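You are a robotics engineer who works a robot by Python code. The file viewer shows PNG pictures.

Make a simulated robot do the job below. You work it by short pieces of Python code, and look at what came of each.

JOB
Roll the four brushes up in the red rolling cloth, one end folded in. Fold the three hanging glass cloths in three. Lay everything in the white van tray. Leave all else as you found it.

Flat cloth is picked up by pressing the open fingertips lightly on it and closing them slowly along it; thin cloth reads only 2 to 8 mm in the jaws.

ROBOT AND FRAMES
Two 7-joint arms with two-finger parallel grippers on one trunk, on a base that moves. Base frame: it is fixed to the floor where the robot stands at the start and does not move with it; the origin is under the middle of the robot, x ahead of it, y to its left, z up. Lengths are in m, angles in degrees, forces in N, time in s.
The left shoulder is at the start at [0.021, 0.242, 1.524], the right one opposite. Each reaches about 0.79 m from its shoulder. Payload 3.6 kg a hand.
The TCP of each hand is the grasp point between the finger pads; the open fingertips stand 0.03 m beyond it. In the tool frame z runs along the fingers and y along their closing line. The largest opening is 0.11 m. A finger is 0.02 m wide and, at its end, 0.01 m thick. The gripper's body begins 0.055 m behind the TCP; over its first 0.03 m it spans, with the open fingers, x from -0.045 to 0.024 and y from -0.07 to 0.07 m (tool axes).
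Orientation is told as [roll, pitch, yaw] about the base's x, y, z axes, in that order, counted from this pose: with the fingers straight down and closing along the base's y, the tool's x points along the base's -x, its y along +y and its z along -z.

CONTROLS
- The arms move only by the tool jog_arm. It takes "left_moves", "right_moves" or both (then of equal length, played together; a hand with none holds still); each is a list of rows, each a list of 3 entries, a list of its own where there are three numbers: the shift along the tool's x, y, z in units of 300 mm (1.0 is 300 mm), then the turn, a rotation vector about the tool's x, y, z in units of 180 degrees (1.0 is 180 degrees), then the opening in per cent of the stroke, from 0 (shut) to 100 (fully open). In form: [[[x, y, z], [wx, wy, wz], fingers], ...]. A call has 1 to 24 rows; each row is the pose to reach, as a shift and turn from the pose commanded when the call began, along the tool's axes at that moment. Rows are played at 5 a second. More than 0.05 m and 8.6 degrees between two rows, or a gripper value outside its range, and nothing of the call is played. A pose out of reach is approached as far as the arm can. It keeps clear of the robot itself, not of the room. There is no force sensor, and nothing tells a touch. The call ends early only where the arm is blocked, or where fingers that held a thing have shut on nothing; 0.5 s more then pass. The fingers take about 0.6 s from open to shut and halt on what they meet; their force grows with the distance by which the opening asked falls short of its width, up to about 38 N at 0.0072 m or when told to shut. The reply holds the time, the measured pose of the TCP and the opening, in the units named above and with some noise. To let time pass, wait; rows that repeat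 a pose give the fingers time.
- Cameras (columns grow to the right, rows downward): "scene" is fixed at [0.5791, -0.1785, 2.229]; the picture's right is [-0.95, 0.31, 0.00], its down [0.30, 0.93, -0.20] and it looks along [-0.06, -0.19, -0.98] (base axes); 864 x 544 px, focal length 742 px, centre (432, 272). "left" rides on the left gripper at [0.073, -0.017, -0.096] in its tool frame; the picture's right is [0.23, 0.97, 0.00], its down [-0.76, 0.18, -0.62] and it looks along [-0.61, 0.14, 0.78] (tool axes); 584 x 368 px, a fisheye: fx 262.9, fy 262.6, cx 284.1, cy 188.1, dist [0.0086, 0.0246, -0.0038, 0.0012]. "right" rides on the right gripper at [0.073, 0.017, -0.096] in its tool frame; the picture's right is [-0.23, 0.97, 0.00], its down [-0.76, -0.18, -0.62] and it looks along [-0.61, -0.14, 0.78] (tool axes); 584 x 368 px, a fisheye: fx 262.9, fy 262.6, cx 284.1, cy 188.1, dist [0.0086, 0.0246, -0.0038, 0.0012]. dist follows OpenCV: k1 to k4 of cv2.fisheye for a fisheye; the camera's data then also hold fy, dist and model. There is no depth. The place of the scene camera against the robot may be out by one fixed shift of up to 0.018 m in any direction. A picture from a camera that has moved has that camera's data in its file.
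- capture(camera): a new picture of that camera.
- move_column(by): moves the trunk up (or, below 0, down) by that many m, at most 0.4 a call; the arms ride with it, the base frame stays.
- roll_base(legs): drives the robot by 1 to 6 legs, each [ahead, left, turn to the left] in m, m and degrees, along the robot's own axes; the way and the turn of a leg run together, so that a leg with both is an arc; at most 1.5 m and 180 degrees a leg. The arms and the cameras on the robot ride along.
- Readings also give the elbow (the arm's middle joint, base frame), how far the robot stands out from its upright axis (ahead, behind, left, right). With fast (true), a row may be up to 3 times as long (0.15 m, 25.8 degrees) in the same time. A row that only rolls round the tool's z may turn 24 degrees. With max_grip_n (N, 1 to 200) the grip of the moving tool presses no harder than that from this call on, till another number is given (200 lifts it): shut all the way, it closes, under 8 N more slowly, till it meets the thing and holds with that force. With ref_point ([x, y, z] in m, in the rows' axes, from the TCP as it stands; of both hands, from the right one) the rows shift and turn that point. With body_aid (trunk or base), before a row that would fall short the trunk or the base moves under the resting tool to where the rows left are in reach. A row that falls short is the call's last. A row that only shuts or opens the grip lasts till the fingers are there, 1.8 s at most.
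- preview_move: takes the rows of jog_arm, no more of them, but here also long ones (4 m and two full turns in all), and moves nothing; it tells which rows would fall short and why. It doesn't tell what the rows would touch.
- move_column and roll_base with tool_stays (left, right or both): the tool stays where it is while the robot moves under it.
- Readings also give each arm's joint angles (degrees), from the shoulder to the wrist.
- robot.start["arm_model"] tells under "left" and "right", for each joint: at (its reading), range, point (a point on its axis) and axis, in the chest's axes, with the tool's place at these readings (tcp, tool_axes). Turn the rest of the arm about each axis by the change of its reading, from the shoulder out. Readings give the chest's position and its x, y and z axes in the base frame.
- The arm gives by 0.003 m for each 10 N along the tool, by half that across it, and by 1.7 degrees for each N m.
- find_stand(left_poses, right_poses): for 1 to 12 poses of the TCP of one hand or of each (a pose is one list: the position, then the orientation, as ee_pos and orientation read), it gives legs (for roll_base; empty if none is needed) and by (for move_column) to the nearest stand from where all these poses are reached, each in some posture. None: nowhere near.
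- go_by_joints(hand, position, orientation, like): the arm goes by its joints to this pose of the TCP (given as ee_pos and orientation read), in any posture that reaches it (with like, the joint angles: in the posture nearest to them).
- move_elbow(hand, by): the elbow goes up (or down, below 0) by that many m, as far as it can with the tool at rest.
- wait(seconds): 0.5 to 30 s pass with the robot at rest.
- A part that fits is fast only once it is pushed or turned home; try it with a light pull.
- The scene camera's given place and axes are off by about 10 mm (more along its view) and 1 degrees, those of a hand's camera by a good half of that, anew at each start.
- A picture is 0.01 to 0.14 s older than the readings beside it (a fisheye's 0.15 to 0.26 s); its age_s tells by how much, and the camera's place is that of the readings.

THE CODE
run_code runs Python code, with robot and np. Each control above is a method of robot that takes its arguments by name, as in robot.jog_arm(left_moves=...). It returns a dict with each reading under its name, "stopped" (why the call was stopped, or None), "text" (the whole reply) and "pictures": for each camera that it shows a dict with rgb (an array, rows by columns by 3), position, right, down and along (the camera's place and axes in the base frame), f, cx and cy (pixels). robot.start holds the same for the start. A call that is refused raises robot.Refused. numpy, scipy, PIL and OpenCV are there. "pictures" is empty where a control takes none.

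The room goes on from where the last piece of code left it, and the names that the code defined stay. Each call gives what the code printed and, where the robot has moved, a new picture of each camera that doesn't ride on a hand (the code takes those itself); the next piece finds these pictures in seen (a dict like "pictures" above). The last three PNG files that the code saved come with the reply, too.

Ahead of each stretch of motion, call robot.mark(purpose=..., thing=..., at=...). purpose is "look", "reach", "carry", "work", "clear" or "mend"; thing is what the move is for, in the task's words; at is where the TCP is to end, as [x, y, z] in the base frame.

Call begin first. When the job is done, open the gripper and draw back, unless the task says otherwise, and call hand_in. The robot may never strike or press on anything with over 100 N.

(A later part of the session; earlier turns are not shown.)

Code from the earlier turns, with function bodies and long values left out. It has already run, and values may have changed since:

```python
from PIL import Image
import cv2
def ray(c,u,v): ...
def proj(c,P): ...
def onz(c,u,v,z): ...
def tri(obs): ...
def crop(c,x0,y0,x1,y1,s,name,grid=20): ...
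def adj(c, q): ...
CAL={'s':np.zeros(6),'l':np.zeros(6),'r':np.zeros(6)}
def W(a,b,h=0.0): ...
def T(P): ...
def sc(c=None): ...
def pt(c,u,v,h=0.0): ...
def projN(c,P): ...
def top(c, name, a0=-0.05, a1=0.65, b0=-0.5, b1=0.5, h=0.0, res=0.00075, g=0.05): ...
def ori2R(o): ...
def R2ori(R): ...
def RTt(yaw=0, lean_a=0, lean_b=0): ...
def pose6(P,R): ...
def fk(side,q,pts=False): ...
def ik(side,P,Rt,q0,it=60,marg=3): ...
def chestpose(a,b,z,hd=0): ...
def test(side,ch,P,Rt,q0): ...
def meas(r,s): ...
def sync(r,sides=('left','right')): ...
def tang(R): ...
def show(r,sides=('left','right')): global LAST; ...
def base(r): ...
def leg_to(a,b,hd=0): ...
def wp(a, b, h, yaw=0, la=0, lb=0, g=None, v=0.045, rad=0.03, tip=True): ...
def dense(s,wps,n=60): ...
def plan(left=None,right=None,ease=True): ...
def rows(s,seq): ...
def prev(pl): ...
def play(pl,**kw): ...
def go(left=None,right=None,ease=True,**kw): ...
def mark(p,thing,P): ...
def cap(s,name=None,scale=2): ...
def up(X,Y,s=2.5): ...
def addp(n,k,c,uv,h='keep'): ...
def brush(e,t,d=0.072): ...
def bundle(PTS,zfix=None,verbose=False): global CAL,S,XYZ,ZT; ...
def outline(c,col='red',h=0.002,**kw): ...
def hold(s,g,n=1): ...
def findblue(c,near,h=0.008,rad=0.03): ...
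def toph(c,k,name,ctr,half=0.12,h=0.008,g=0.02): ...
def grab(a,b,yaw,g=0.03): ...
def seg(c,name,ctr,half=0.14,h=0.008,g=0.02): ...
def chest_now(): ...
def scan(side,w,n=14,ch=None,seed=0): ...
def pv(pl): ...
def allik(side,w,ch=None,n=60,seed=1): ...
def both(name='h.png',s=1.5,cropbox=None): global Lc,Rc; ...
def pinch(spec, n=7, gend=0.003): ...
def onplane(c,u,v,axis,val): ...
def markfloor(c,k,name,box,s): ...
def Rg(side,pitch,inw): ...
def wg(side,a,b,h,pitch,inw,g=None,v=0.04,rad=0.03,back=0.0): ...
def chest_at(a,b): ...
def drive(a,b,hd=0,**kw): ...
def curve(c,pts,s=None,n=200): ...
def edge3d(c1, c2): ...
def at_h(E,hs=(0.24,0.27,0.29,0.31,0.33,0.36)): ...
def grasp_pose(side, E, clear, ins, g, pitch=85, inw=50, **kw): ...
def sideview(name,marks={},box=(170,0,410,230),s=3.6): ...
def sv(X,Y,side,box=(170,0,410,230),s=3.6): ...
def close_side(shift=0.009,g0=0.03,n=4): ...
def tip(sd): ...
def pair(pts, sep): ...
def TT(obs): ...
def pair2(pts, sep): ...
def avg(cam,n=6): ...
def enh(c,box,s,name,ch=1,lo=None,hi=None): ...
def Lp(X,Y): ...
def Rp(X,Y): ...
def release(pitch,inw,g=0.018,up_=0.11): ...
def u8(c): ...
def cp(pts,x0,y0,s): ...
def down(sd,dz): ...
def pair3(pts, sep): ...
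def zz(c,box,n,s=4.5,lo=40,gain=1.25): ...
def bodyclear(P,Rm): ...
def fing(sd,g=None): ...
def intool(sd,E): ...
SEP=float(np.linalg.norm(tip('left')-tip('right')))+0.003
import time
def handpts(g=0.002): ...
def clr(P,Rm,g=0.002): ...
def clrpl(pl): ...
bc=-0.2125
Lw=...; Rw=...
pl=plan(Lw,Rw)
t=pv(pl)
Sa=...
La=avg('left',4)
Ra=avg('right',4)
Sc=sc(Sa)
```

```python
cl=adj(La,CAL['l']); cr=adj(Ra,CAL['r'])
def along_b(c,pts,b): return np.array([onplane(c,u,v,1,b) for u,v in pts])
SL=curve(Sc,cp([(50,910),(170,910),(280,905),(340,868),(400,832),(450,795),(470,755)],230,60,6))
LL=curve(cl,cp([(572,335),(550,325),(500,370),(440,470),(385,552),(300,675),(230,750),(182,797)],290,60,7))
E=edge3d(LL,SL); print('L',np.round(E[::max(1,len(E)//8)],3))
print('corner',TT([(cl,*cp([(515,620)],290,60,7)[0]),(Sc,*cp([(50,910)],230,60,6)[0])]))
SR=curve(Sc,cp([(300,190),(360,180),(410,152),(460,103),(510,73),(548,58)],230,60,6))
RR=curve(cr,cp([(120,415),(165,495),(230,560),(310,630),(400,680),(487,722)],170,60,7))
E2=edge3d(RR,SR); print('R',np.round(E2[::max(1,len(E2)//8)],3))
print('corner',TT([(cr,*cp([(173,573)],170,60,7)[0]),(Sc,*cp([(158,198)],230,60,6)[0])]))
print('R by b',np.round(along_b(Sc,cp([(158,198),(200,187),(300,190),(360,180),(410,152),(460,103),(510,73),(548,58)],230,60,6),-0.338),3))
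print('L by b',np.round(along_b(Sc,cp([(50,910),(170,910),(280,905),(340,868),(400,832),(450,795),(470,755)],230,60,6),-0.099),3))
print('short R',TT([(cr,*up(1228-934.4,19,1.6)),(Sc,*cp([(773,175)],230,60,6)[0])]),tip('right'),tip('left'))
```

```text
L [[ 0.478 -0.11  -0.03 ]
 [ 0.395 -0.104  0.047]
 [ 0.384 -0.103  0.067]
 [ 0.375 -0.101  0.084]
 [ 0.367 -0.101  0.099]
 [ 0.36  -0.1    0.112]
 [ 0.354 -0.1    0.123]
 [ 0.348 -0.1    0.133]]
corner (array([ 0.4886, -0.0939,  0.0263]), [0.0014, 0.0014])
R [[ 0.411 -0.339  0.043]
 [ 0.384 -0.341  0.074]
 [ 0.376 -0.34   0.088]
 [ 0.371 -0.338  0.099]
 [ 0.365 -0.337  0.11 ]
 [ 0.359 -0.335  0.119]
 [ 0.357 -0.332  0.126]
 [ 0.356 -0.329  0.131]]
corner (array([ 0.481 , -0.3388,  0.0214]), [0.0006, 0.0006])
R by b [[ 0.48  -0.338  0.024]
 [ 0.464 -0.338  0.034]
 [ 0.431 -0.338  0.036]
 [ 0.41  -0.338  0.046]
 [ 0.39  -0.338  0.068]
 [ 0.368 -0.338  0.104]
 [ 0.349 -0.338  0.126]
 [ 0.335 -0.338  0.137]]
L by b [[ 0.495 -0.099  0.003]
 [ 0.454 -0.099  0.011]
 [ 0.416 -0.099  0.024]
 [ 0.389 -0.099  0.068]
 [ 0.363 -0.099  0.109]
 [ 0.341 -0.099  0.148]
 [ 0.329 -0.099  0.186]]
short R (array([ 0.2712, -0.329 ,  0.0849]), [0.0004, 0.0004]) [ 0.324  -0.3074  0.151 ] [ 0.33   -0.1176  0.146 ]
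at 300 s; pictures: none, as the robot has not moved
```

```python
Lw,Rw=pair2([(0.425,0.247,0.420,0.250,bc+0.002,48,32,0.028,0.03),(0.474,0.303,0.472,0.306,bc+0.003,56,33,0.02,0.015),(0.491,0.315,0.490,0.319,bc+0.004,58,33,0.01,0.01)],SEP)
pl=plan(Lw,Rw); t=pv(pl); print(len(pl['left']),t,clrpl(pl))
if t.startswith('every') and min(v[0] for v in clrpl(pl).values())>0.012:
    mark('mend','green glass cloth: lift its tucked end free',Lw[-1]['P'])
    r=play(pl); time.sleep(1.5); Sa=avg('scene',4); both('h.png',1.6); crop(u8(Sa),170,0,350,250,4.2,'s.png')
```

```text
12 every row is in reach {'left': [0.019, 0.091, 0.243, 0.115, 0.318, 0.099], 'right': [0.019, 0.096, 0.25, 0.284, 0.148, 0.1]}
left T [ 0.4701 -0.098   0.3282] ang [-41.2  45.4 -50.6] w 0.0018 | meas-cmd mm [ 0.4 -0.8 -0.1] deg [ 0.2 -0.1  0. ] q [70, 20, -29, 86, 74, -80, 39]
right T [ 0.4691 -0.3194  0.3349] ang [41.  45.4 50.8] w 0.0018 | meas-cmd mm [0.4 0.4 0.6] deg [ 0.1 -0.  -0.1] q [93, 33, -70, 84, 83, -51, 47]
at 305 s; pictures: scene, h.png, s.png
```

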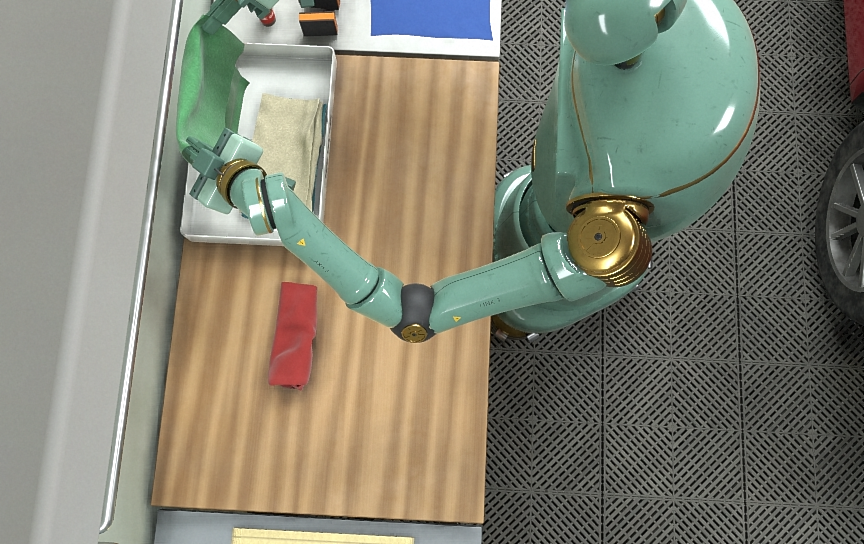

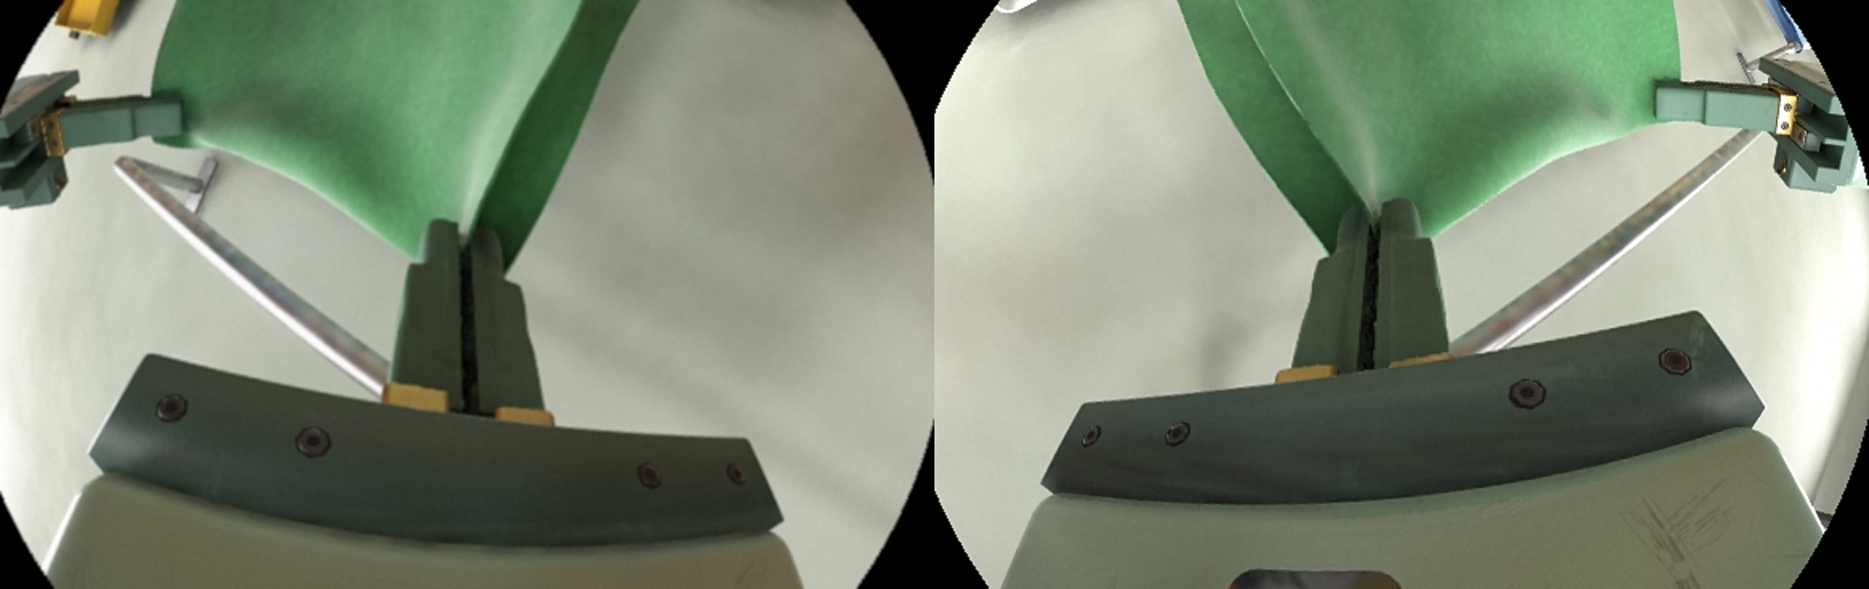

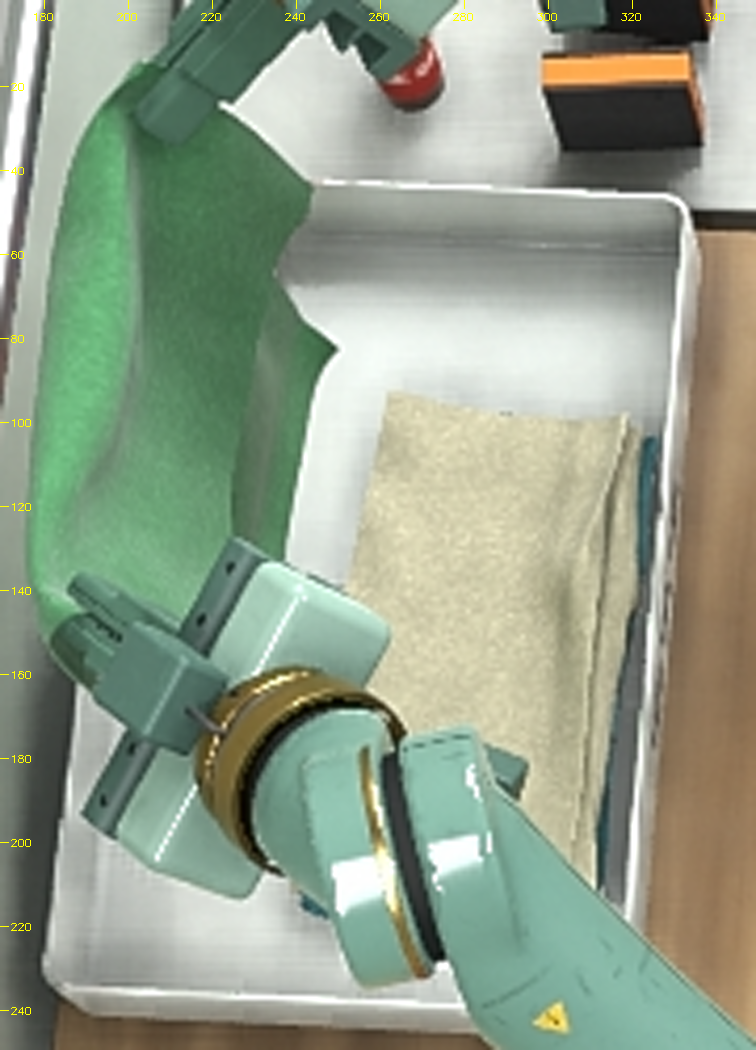

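```python
Sc=sc(Sa)
for b in (-0.33,-0.335,-0.34): print(b,np.round(onplane(Sc,*cp([(337,349)],170,0,4.2)[0],1,b),3))
for h in (0.04,0.055): print([np.round(pt(Sc,*cp([(X,Y)],170,0,4.2)[0],h),3).tolist() for X,Y in [(337,349),(313,395),(300,470),(285,555)]])
```

```text
-0.33 [ 0.478 -0.33   0.083]
-0.335 [ 0.481 -0.335  0.073]
-0.34 [ 0.484 -0.34   0.063]
[[0.49, -0.351, 0.04], [0.499, -0.327, 0.04], [0.501, -0.29, 0.04], [0.503, -0.247, 0.04]]
[[0.486, -0.344, 0.055], [0.494, -0.32, 0.055], [0.496, -0.283, 0.055], [0.498, -0.241, 0.055]]
at 305 s; pictures: none, as the robot has not moved
```

```python
bc=-0.208
Lw,Rw=pair2([(0.490,0.288,0.488,0.290,bc,56,33,0.016,0.012),(0.441,0.266,0.437,0.268,bc,52,33,0.022,0.015),(0.402,0.226,0.397,0.229,bc,46,32,0.02,0.02),(0.329,0.150,0.322,0.153,bc,36,30,0.02,0.02)],SEP)
pl=plan(Lw,Rw); t=pv(pl); print(len(pl['left']),t,clrpl(pl))
print([np.round(T(q[0]+0.03*q[1][:,2])[[0,2]],3).tolist() for q in pl['left']])
if t.startswith('every'):
    mark('work','green glass cloth: lay its bottom third in the van tray',Lw[-1]['P'])
    r=play(pl); Sa=avg('scene',4); both('h.png',1.6); seg(u8(Sa),'t.png',(0.42,-0.22),0.2,0.022); crop(u8(Sa),230,60,370,230,6,'s.png',10)
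```

```text
13 every row is in reach {'left': [0.021, 0.086, 0.243, 0.113, 0.322, 0.099], 'right': [0.021, 0.092, 0.248, 0.277, 0.155, 0.101]}
[[0.491, 0.307], [0.489, 0.293], [0.473, 0.281], [0.454, 0.272], [0.436, 0.26], [0.421, 0.246], [0.407, 0.231], [0.393, 0.216], [0.378, 0.201], [0.364, 0.187], [0.35, 0.172], [0.336, 0.157], [0.329, 0.15]]
left T [ 0.314  -0.0986  0.1706] ang [-20.3  30.6 -35.8] w 0.0018 | meas-cmd mm [ 0.3 -0.5 -0.4] deg [-0.2 -0.2 -0.2] q [47, 34, -34, 117, 78, -92, 69]
right T [ 0.3068 -0.3168  0.1763] ang [19.9 30.6 35.2] w 0.0018 | meas-cmd mm [0.1 1.1 0.3] deg [-0.2 -0.  -0.1] q [82, 47, -79, 117, 74, -62, 81]
at 308 s; pictures: scene, h.png, t.png, s.png
```

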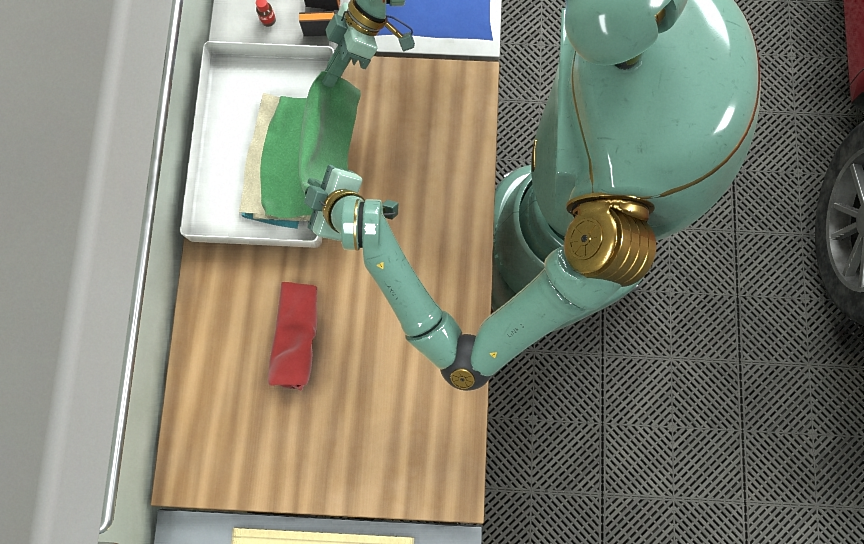

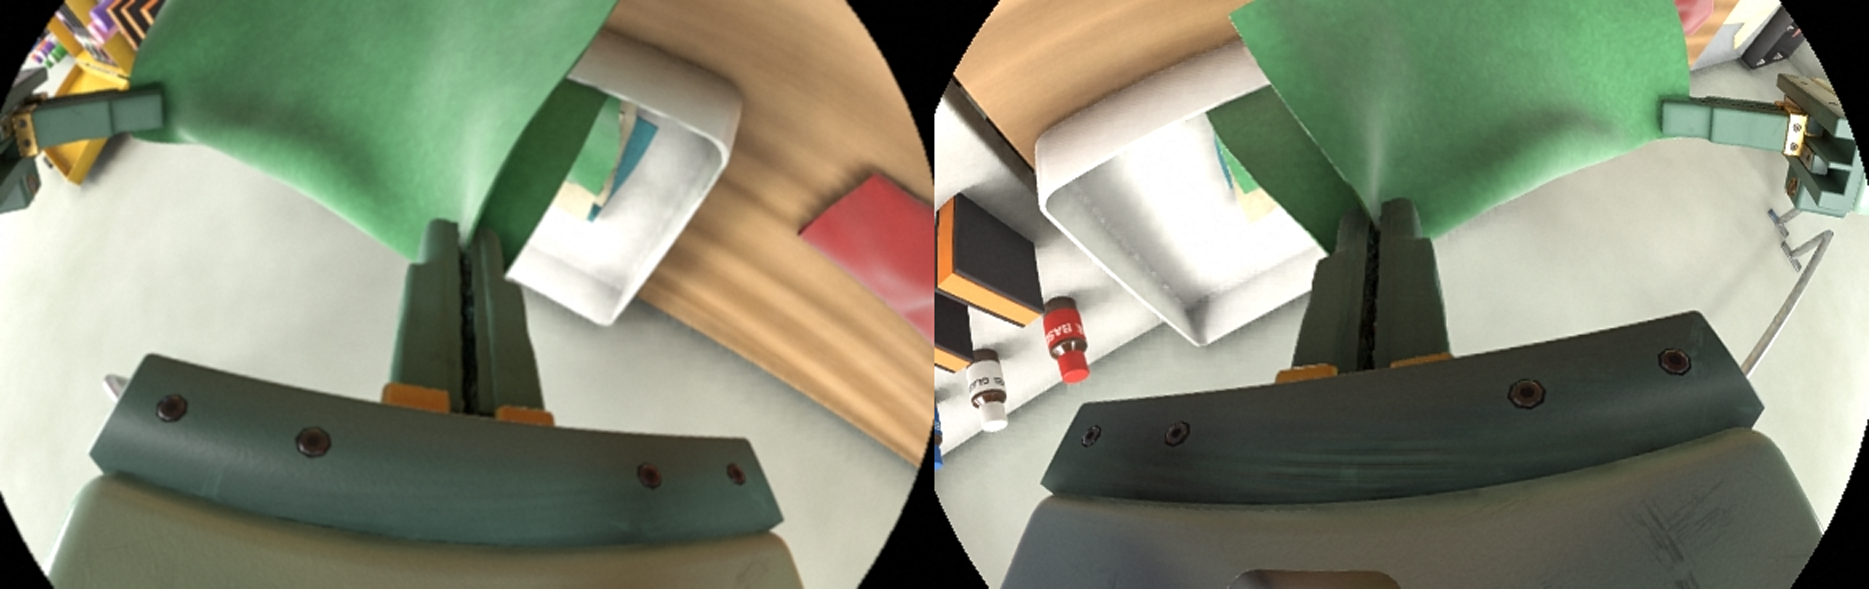

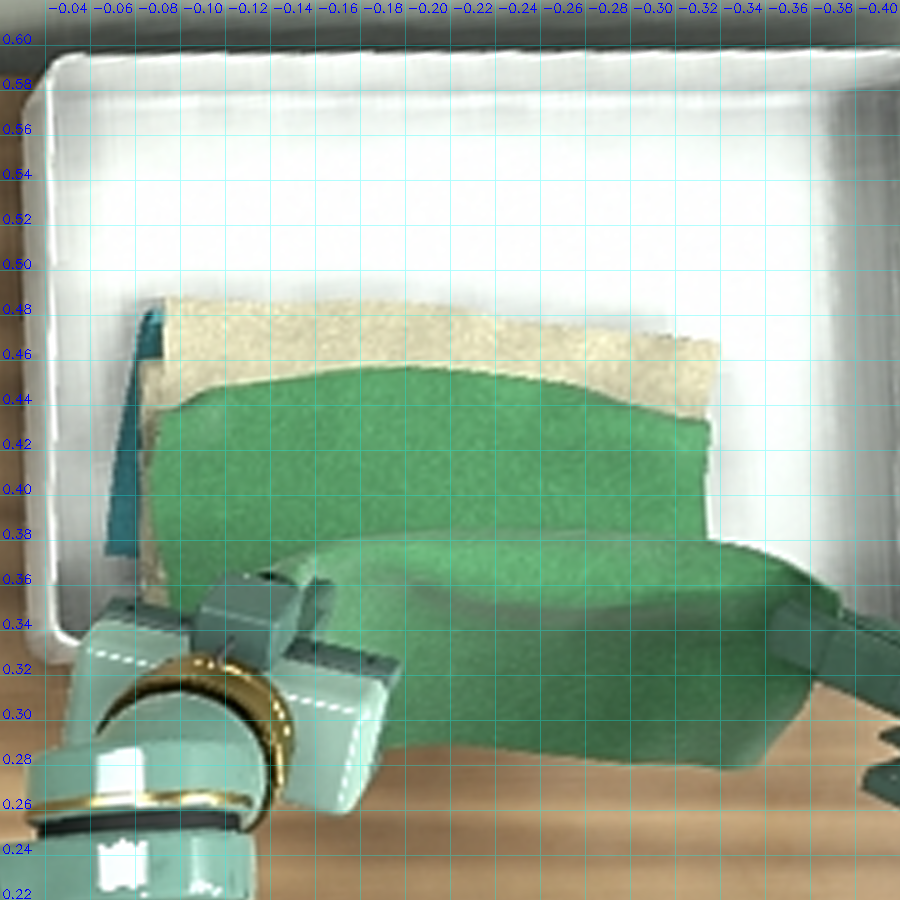

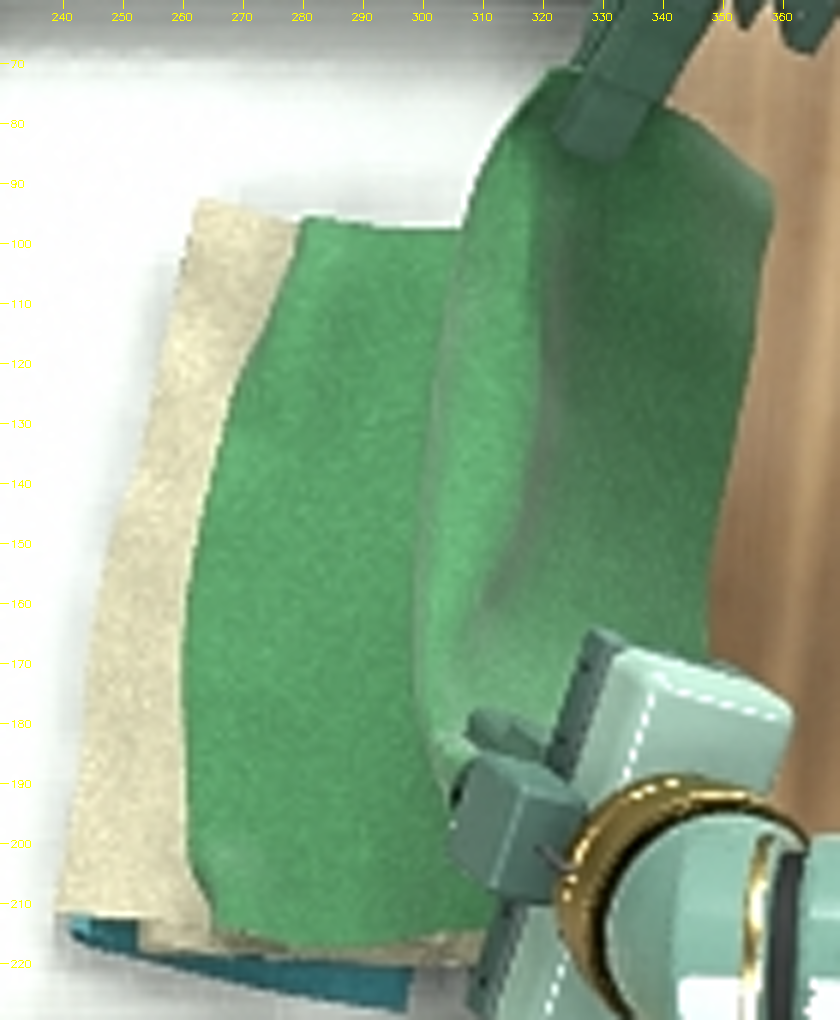

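```python
La=avg('left',8); Ra=avg('right',8); Sa=avg('scene',10)
def gz(c,box,s,lo,hi,ch=1):
    x0,y0,x1,y1=box; im=c['rgb'][y0:y1,x0:x1].astype(float); im=np.clip((im-lo)/(hi-lo),0,1)*255
    return cv2.resize(im.astype(np.uint8),None,fx=s,fy=s,interpolation=cv2.INTER_CUBIC)
Image.fromarray(gz(La,(335,35,425,150),9,20,240)).save('l.png'); Image.fromarray(gz(Ra,(150,40,240,155),9,20,240)).save('r.png')
g=Sa['rgb'][85:225,250:320,1]; Image.fromarray(cv2.resize((np.clip((g-135)/45,0,1)*255).astype(np.uint8),None,fx=8,fy=8,interpolation=cv2.INTER_CUBIC)).save('s.png')
```

```text
at 308 s; pictures: l.png, r.png, s.png
```

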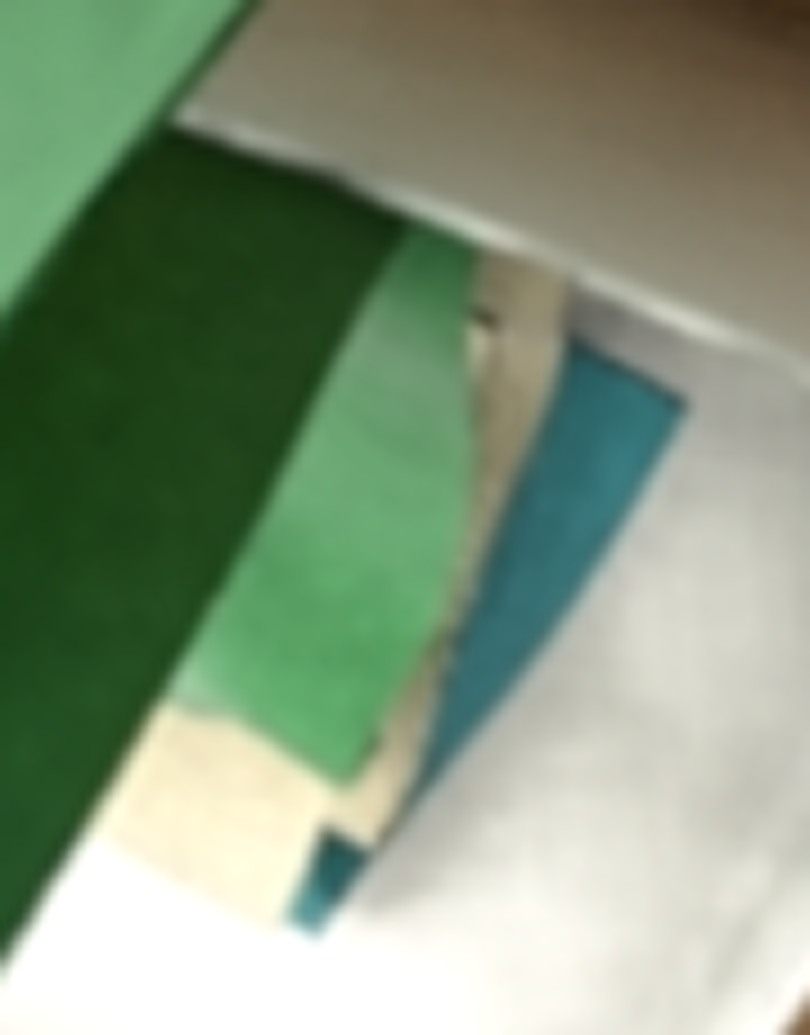

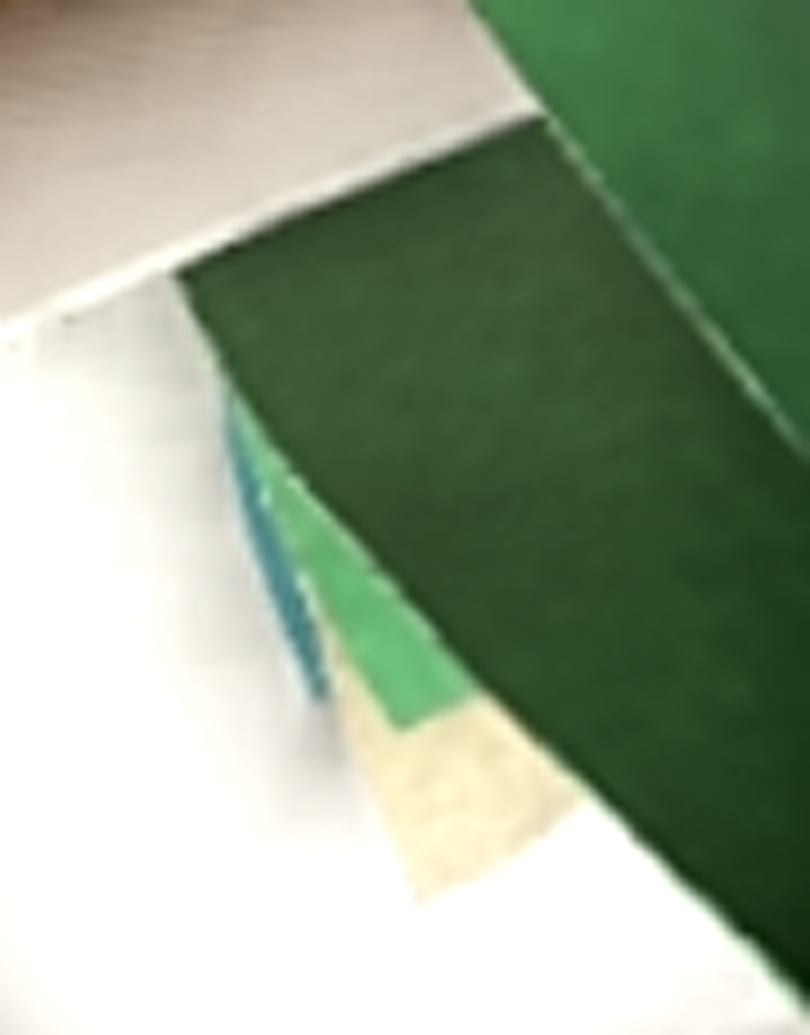

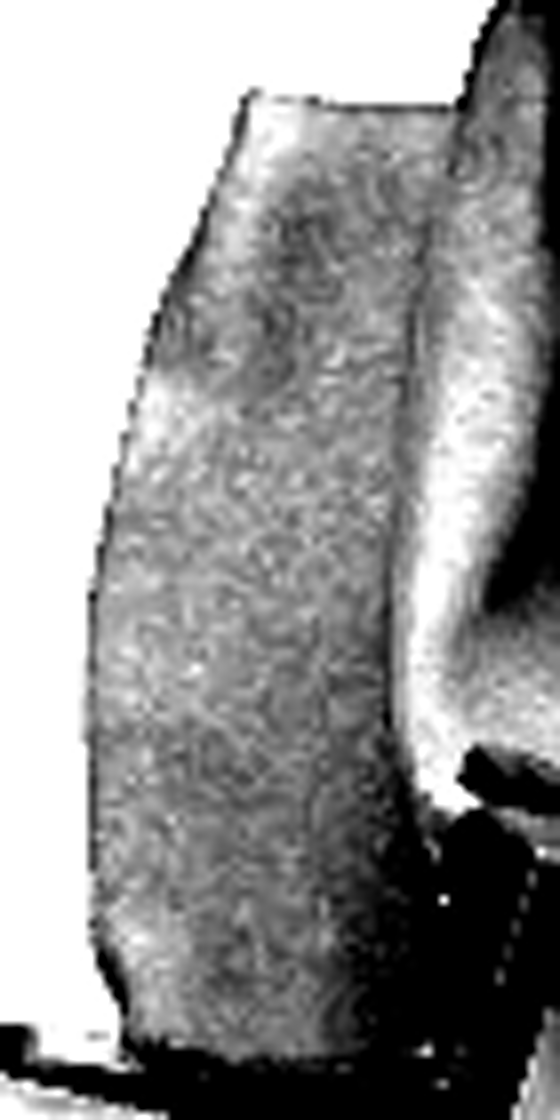

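```python
cl=adj(La,CAL['l']); cr=adj(Ra,CAL['r']); Sc=sc(Sa)
print('L corner',TT([(cl,*cp([(345,785)],335,35,9)[0]),(Sc,*cp([(128,1052)],250,85,8)[0])]))
print('R corner',TT([(cr,*cp([(400,730)],150,40,9)[0]),(Sc,*cp([(252,93)],250,85,8)[0])]))
for b in (-0.092,-0.098,-0.104): print('L rise',b,np.round(along_b(cl,cp([(412,228),(310,400),(165,700),(0,965)],335,35,9)+[(317,173)],b)[:,[0,2]],3).tolist())
for b in (-0.328,-0.334,-0.34): print('R rise',b,np.round(along_b(cr,cp([(175,272),(240,410),(480,690),(805,1010)],150,40,9),b)[:,[0,2]],3).tolist())
print('L flat',[np.round(pt(cl,u,v,0.024),3).tolist() for u,v in cp([(345,785),(440,620),(470,470),(468,320),(478,255)],335,35,9)])
print('rim',onplane(cl,*cp([(412,228)],335,35,9)[0],2,0.05),onplane(cr,*cp([(175,272)],150,40,9)[0],2,0.05),T(cl['position']),T(cr['position']))
```

```text
L corner (array([ 0.4356, -0.089 ,  0.0248]), [0.0025, 0.0025])
R corner (array([ 0.4273, -0.3279,  0.0356]), [0.0001, 0.0001])
L rise -0.092 [[0.312, 0.071], [0.312, 0.09], [0.322, 0.11], [0.321, 0.133], [0.325, 0.152]]
L rise -0.098 [[0.338, 0.04], [0.339, 0.064], [0.351, 0.089], [0.35, 0.118], [0.354, 0.141]]
L rise -0.104 [[0.365, 0.009], [0.366, 0.037], [0.38, 0.067], [0.378, 0.102], [0.384, 0.129]]
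R rise -0.328 [[0.425, -0.057], [0.427, -0.026], [0.352, 0.094], [0.306, 0.158]]
R rise -0.334 [[0.365, 0.016], [0.366, 0.038], [0.311, 0.126], [0.277, 0.173]]
R rise -0.34 [[0.304, 0.089], [0.305, 0.103], [0.27, 0.159], [0.248, 0.188]]
L flat [[0.438, -0.092, 0.024], [0.403, -0.087, 0.024], [0.379, -0.089, 0.024], [0.36, -0.094, 0.024], [0.352, -0.094, 0.024]]
rim [ 0.3296 -0.0961  0.05  ] [ 0.3362 -0.3368  0.05  ] [ 0.2013 -0.067   0.1996] [ 0.1995 -0.3503  0.2139]
at 308 s; pictures: none, as the robot has not moved
```

```python
Lw,Rw=pair2([(0.425,0.248,0.420,0.251,bc,50,32,0.028,0.03),(0.468,0.292,0.466,0.295,bc,60,33,0.02,0.012),(0.506,0.290,0.505,0.293,bc,64,33,0.012,0.01)],SEP)
pl=plan(Lw,Rw); t=pv(pl); print(len(pl['left']),t,clrpl(pl))
if t.startswith('every') and min(v[0] for v in clrpl(pl).values())>0.012:
    mark('mend','green glass cloth: land its end farther out',Lw[-1]['P'])
    r=play(pl); time.sleep(1.5); Sa=avg('scene',4); crop(u8(Sa),160,0,350,250,4.2,'s.png')
```

```text
12 every row is in reach {'left': [0.028, 0.095, 0.237, 0.115, 0.323, 0.085], 'right': [0.025, 0.1, 0.243, 0.281, 0.154, 0.086]}
left T [ 0.4841 -0.097   0.3014] ang [-48.1  49.2 -55.8] w 0.0018 | meas-cmd mm [ 0.7 -0.2  0.4] deg [ 0.1 -0.1  0.3] q [65, 20, -28, 85, 67, -68, 30]
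right T [ 0.4821 -0.3187  0.3063] ang [48.1 48.8 56.1] w 0.0018 | meas-cmd mm [-0.3  0.6  0.3] deg [0.2 0.1 0.1] q [89, 33, -71, 83, 73, -41, 44]
at 312 s; pictures: scene, s.png
```

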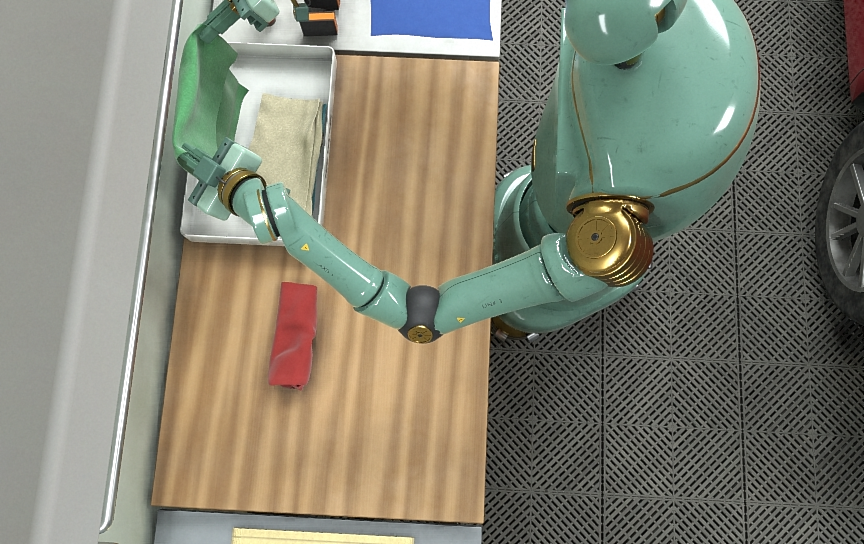

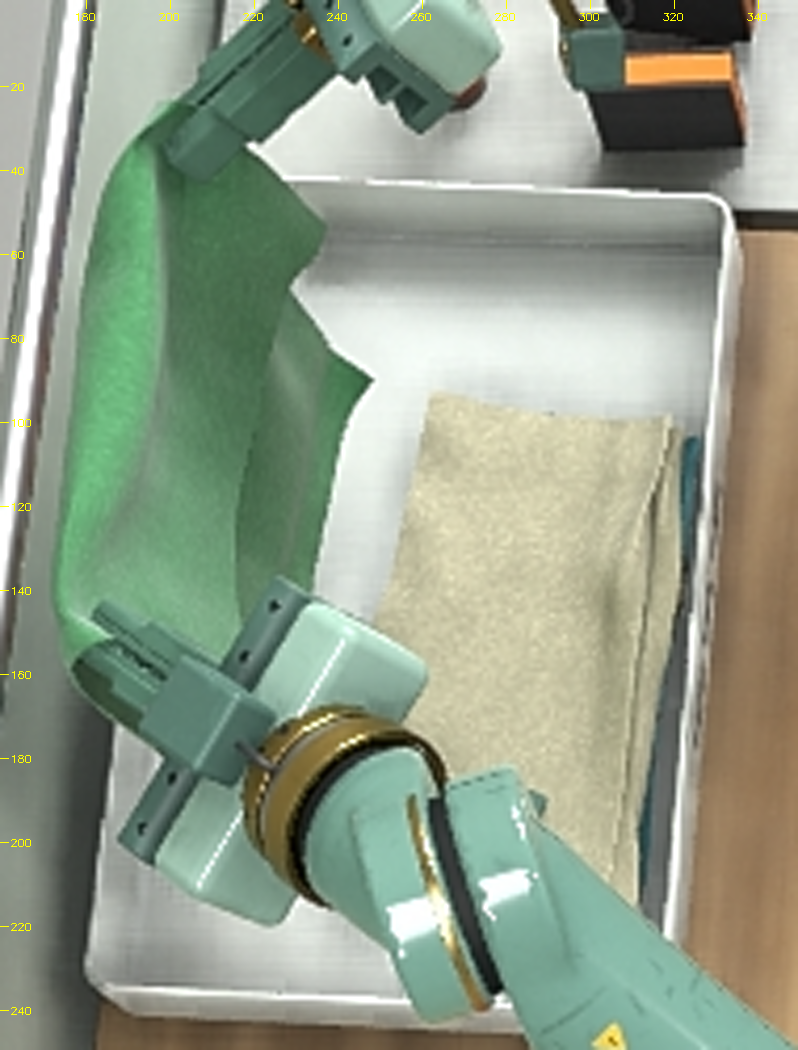

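```python
Lw,Rw=pair2([(0.503,0.280,0.502,0.282,bc,63,33,0.014,0.008),(0.461,0.254,0.458,0.256,bc,56,33,0.022,0.015),(0.420,0.213,0.416,0.216,bc,48,32,0.02,0.02),(0.334,0.126,0.328,0.130,bc,35,30,0.02,0.02)],SEP)
pl=plan(Lw,Rw); t=pv(pl); print(len(pl['left']),t,clrpl(pl))
if t.startswith('every'):
    mark('work','green glass cloth: lay its bottom third in the van tray',Lw[-1]['P'])
    r=play(pl); Sa=avg('scene',4); both('h.png',1.6); seg(u8(Sa),'t.png',(0.42,-0.22),0.2,0.025); crop(u8(Sa),230,60,370,230,6,'s.png',10)
```

```text
13 every row is in reach {'left': [0.033, 0.061, 0.223, 0.089, 0.315, 0.087], 'right': [0.031, 0.068, 0.229, 0.269, 0.127, 0.088]}
left T [ 0.3192 -0.0989  0.1466] ang [-19.4  30.  -35.1] w 0.0018 | meas-cmd mm [ 0.1 -0.8 -0.7] deg [ 0.2 -0.2  0. ] q [44, 32, -34, 114, 76, -90, 66]
right T [ 0.3133 -0.317   0.1537] ang [19.5 29.6 35.2] w 0.0018 | meas-cmd mm [0.2 0.8 0.4] deg [-0.1  0.1  0.2] q [79, 46, -79, 114, 74, -60, 78]
at 315 s; pictures: scene, h.png, t.png, s.png
```

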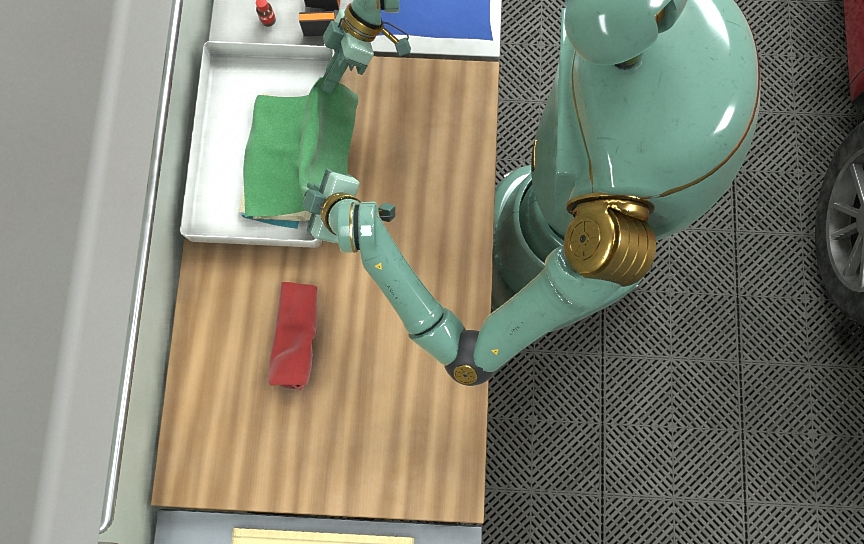

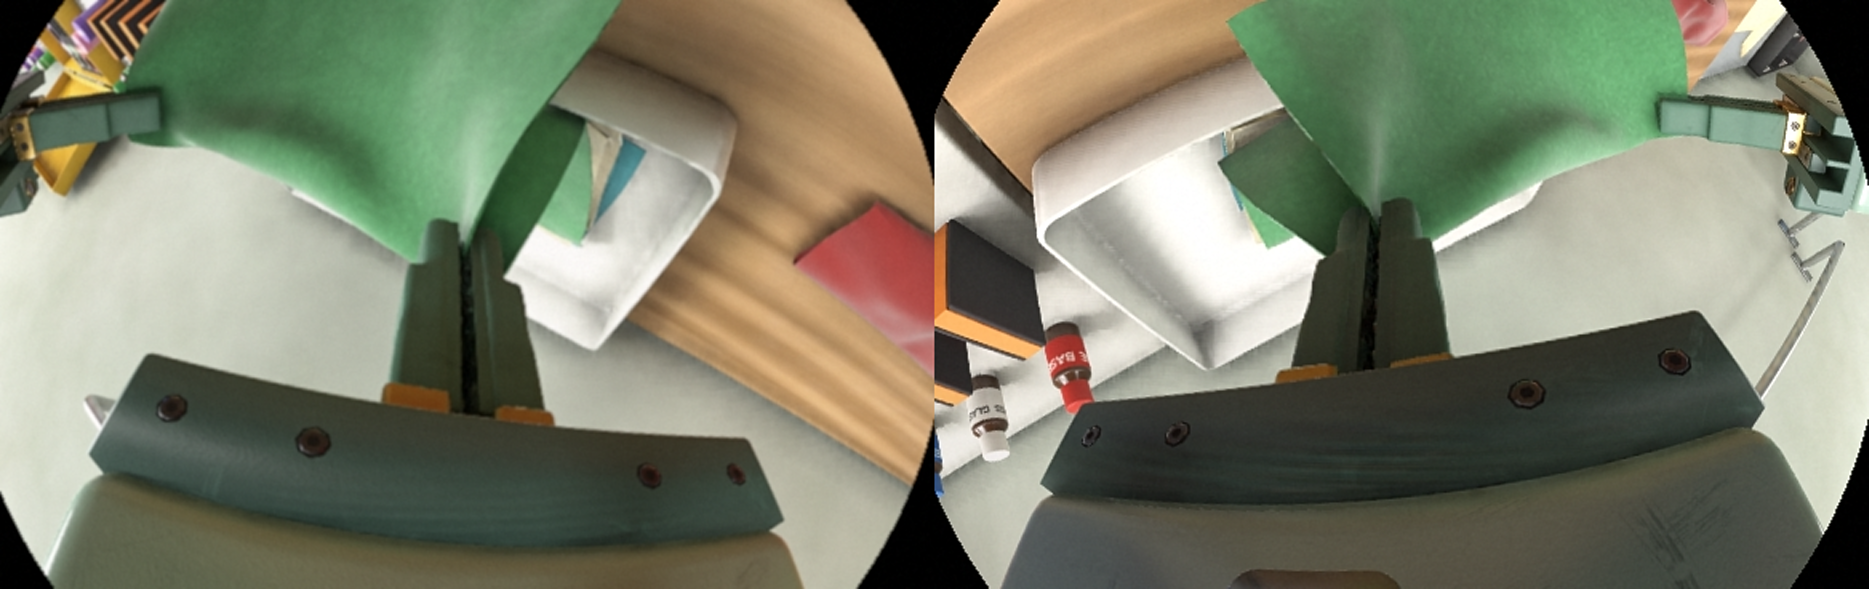

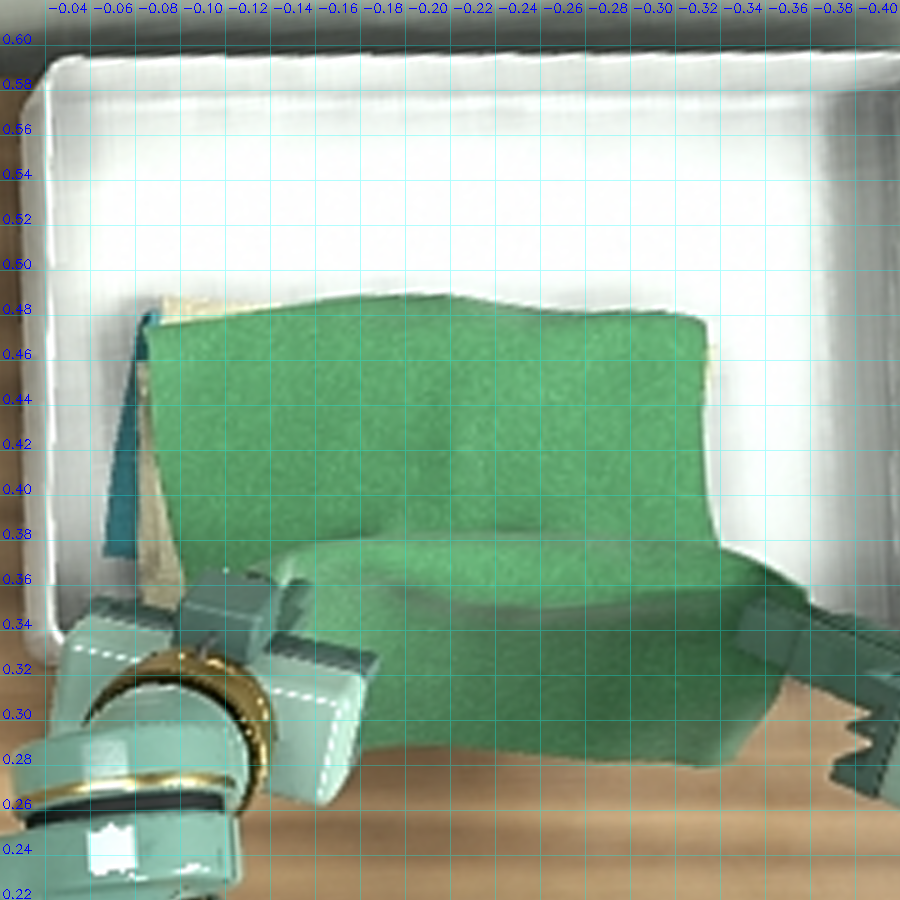

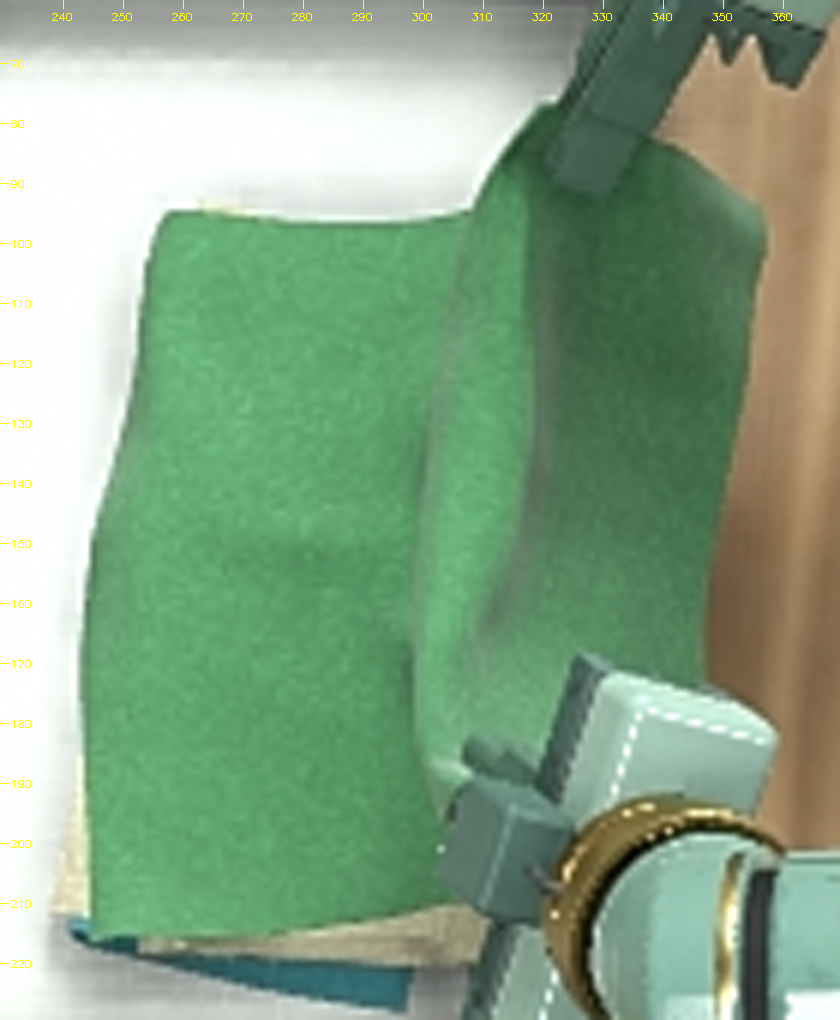

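```python
Lw,Rw=pair2([(0.362,0.110,0.358,0.113,bc,32,30,0.014,0.015),(0.402,0.086,0.398,0.088,bc,28,29,0.016,0.02),(0.447,0.062,0.442,0.063,bc,25,28,0.014,0.01)],SEP)
pl=plan(Lw,Rw); t=pv(pl); print(len(pl['left']),t,clrpl(pl))
if t.startswith('every') and min(min(v) for v in clrpl(pl).values())>0.008:
    mark('work','green glass cloth: fold it in three',Lw[-1]['P'])
    r=play(pl); Sa=avg('scene',4); both('h.png',1.6); seg(u8(Sa),'t.png',(0.42,-0.22),0.2,0.035)
```

```text
11 every row is in reach {'left': [0.171, 0.05, 0.126, 0.043, 0.305, 0.128], 'right': [0.171, 0.051, 0.132, 0.253, 0.045, 0.133]}
left T [ 0.4358 -0.0992  0.0857] ang [-12.4  22.1 -30.5] w 0.0018 | meas-cmd mm [ 0.  -0.2 -0.3] deg [-0.1 -0.2  0.1] q [58, 18, -36, 72, 79, -85, 46]
right T [ 0.4306 -0.3163  0.0896] ang [12.7 22.2 30.5] w 0.0018 | meas-cmd mm [-0.2  0.7  0.6] deg [ 0.  -0.4  0.1] q [80, 27, -80, 71, 96, -58, 48]
at 319 s; pictures: scene, h.png, t.png
```

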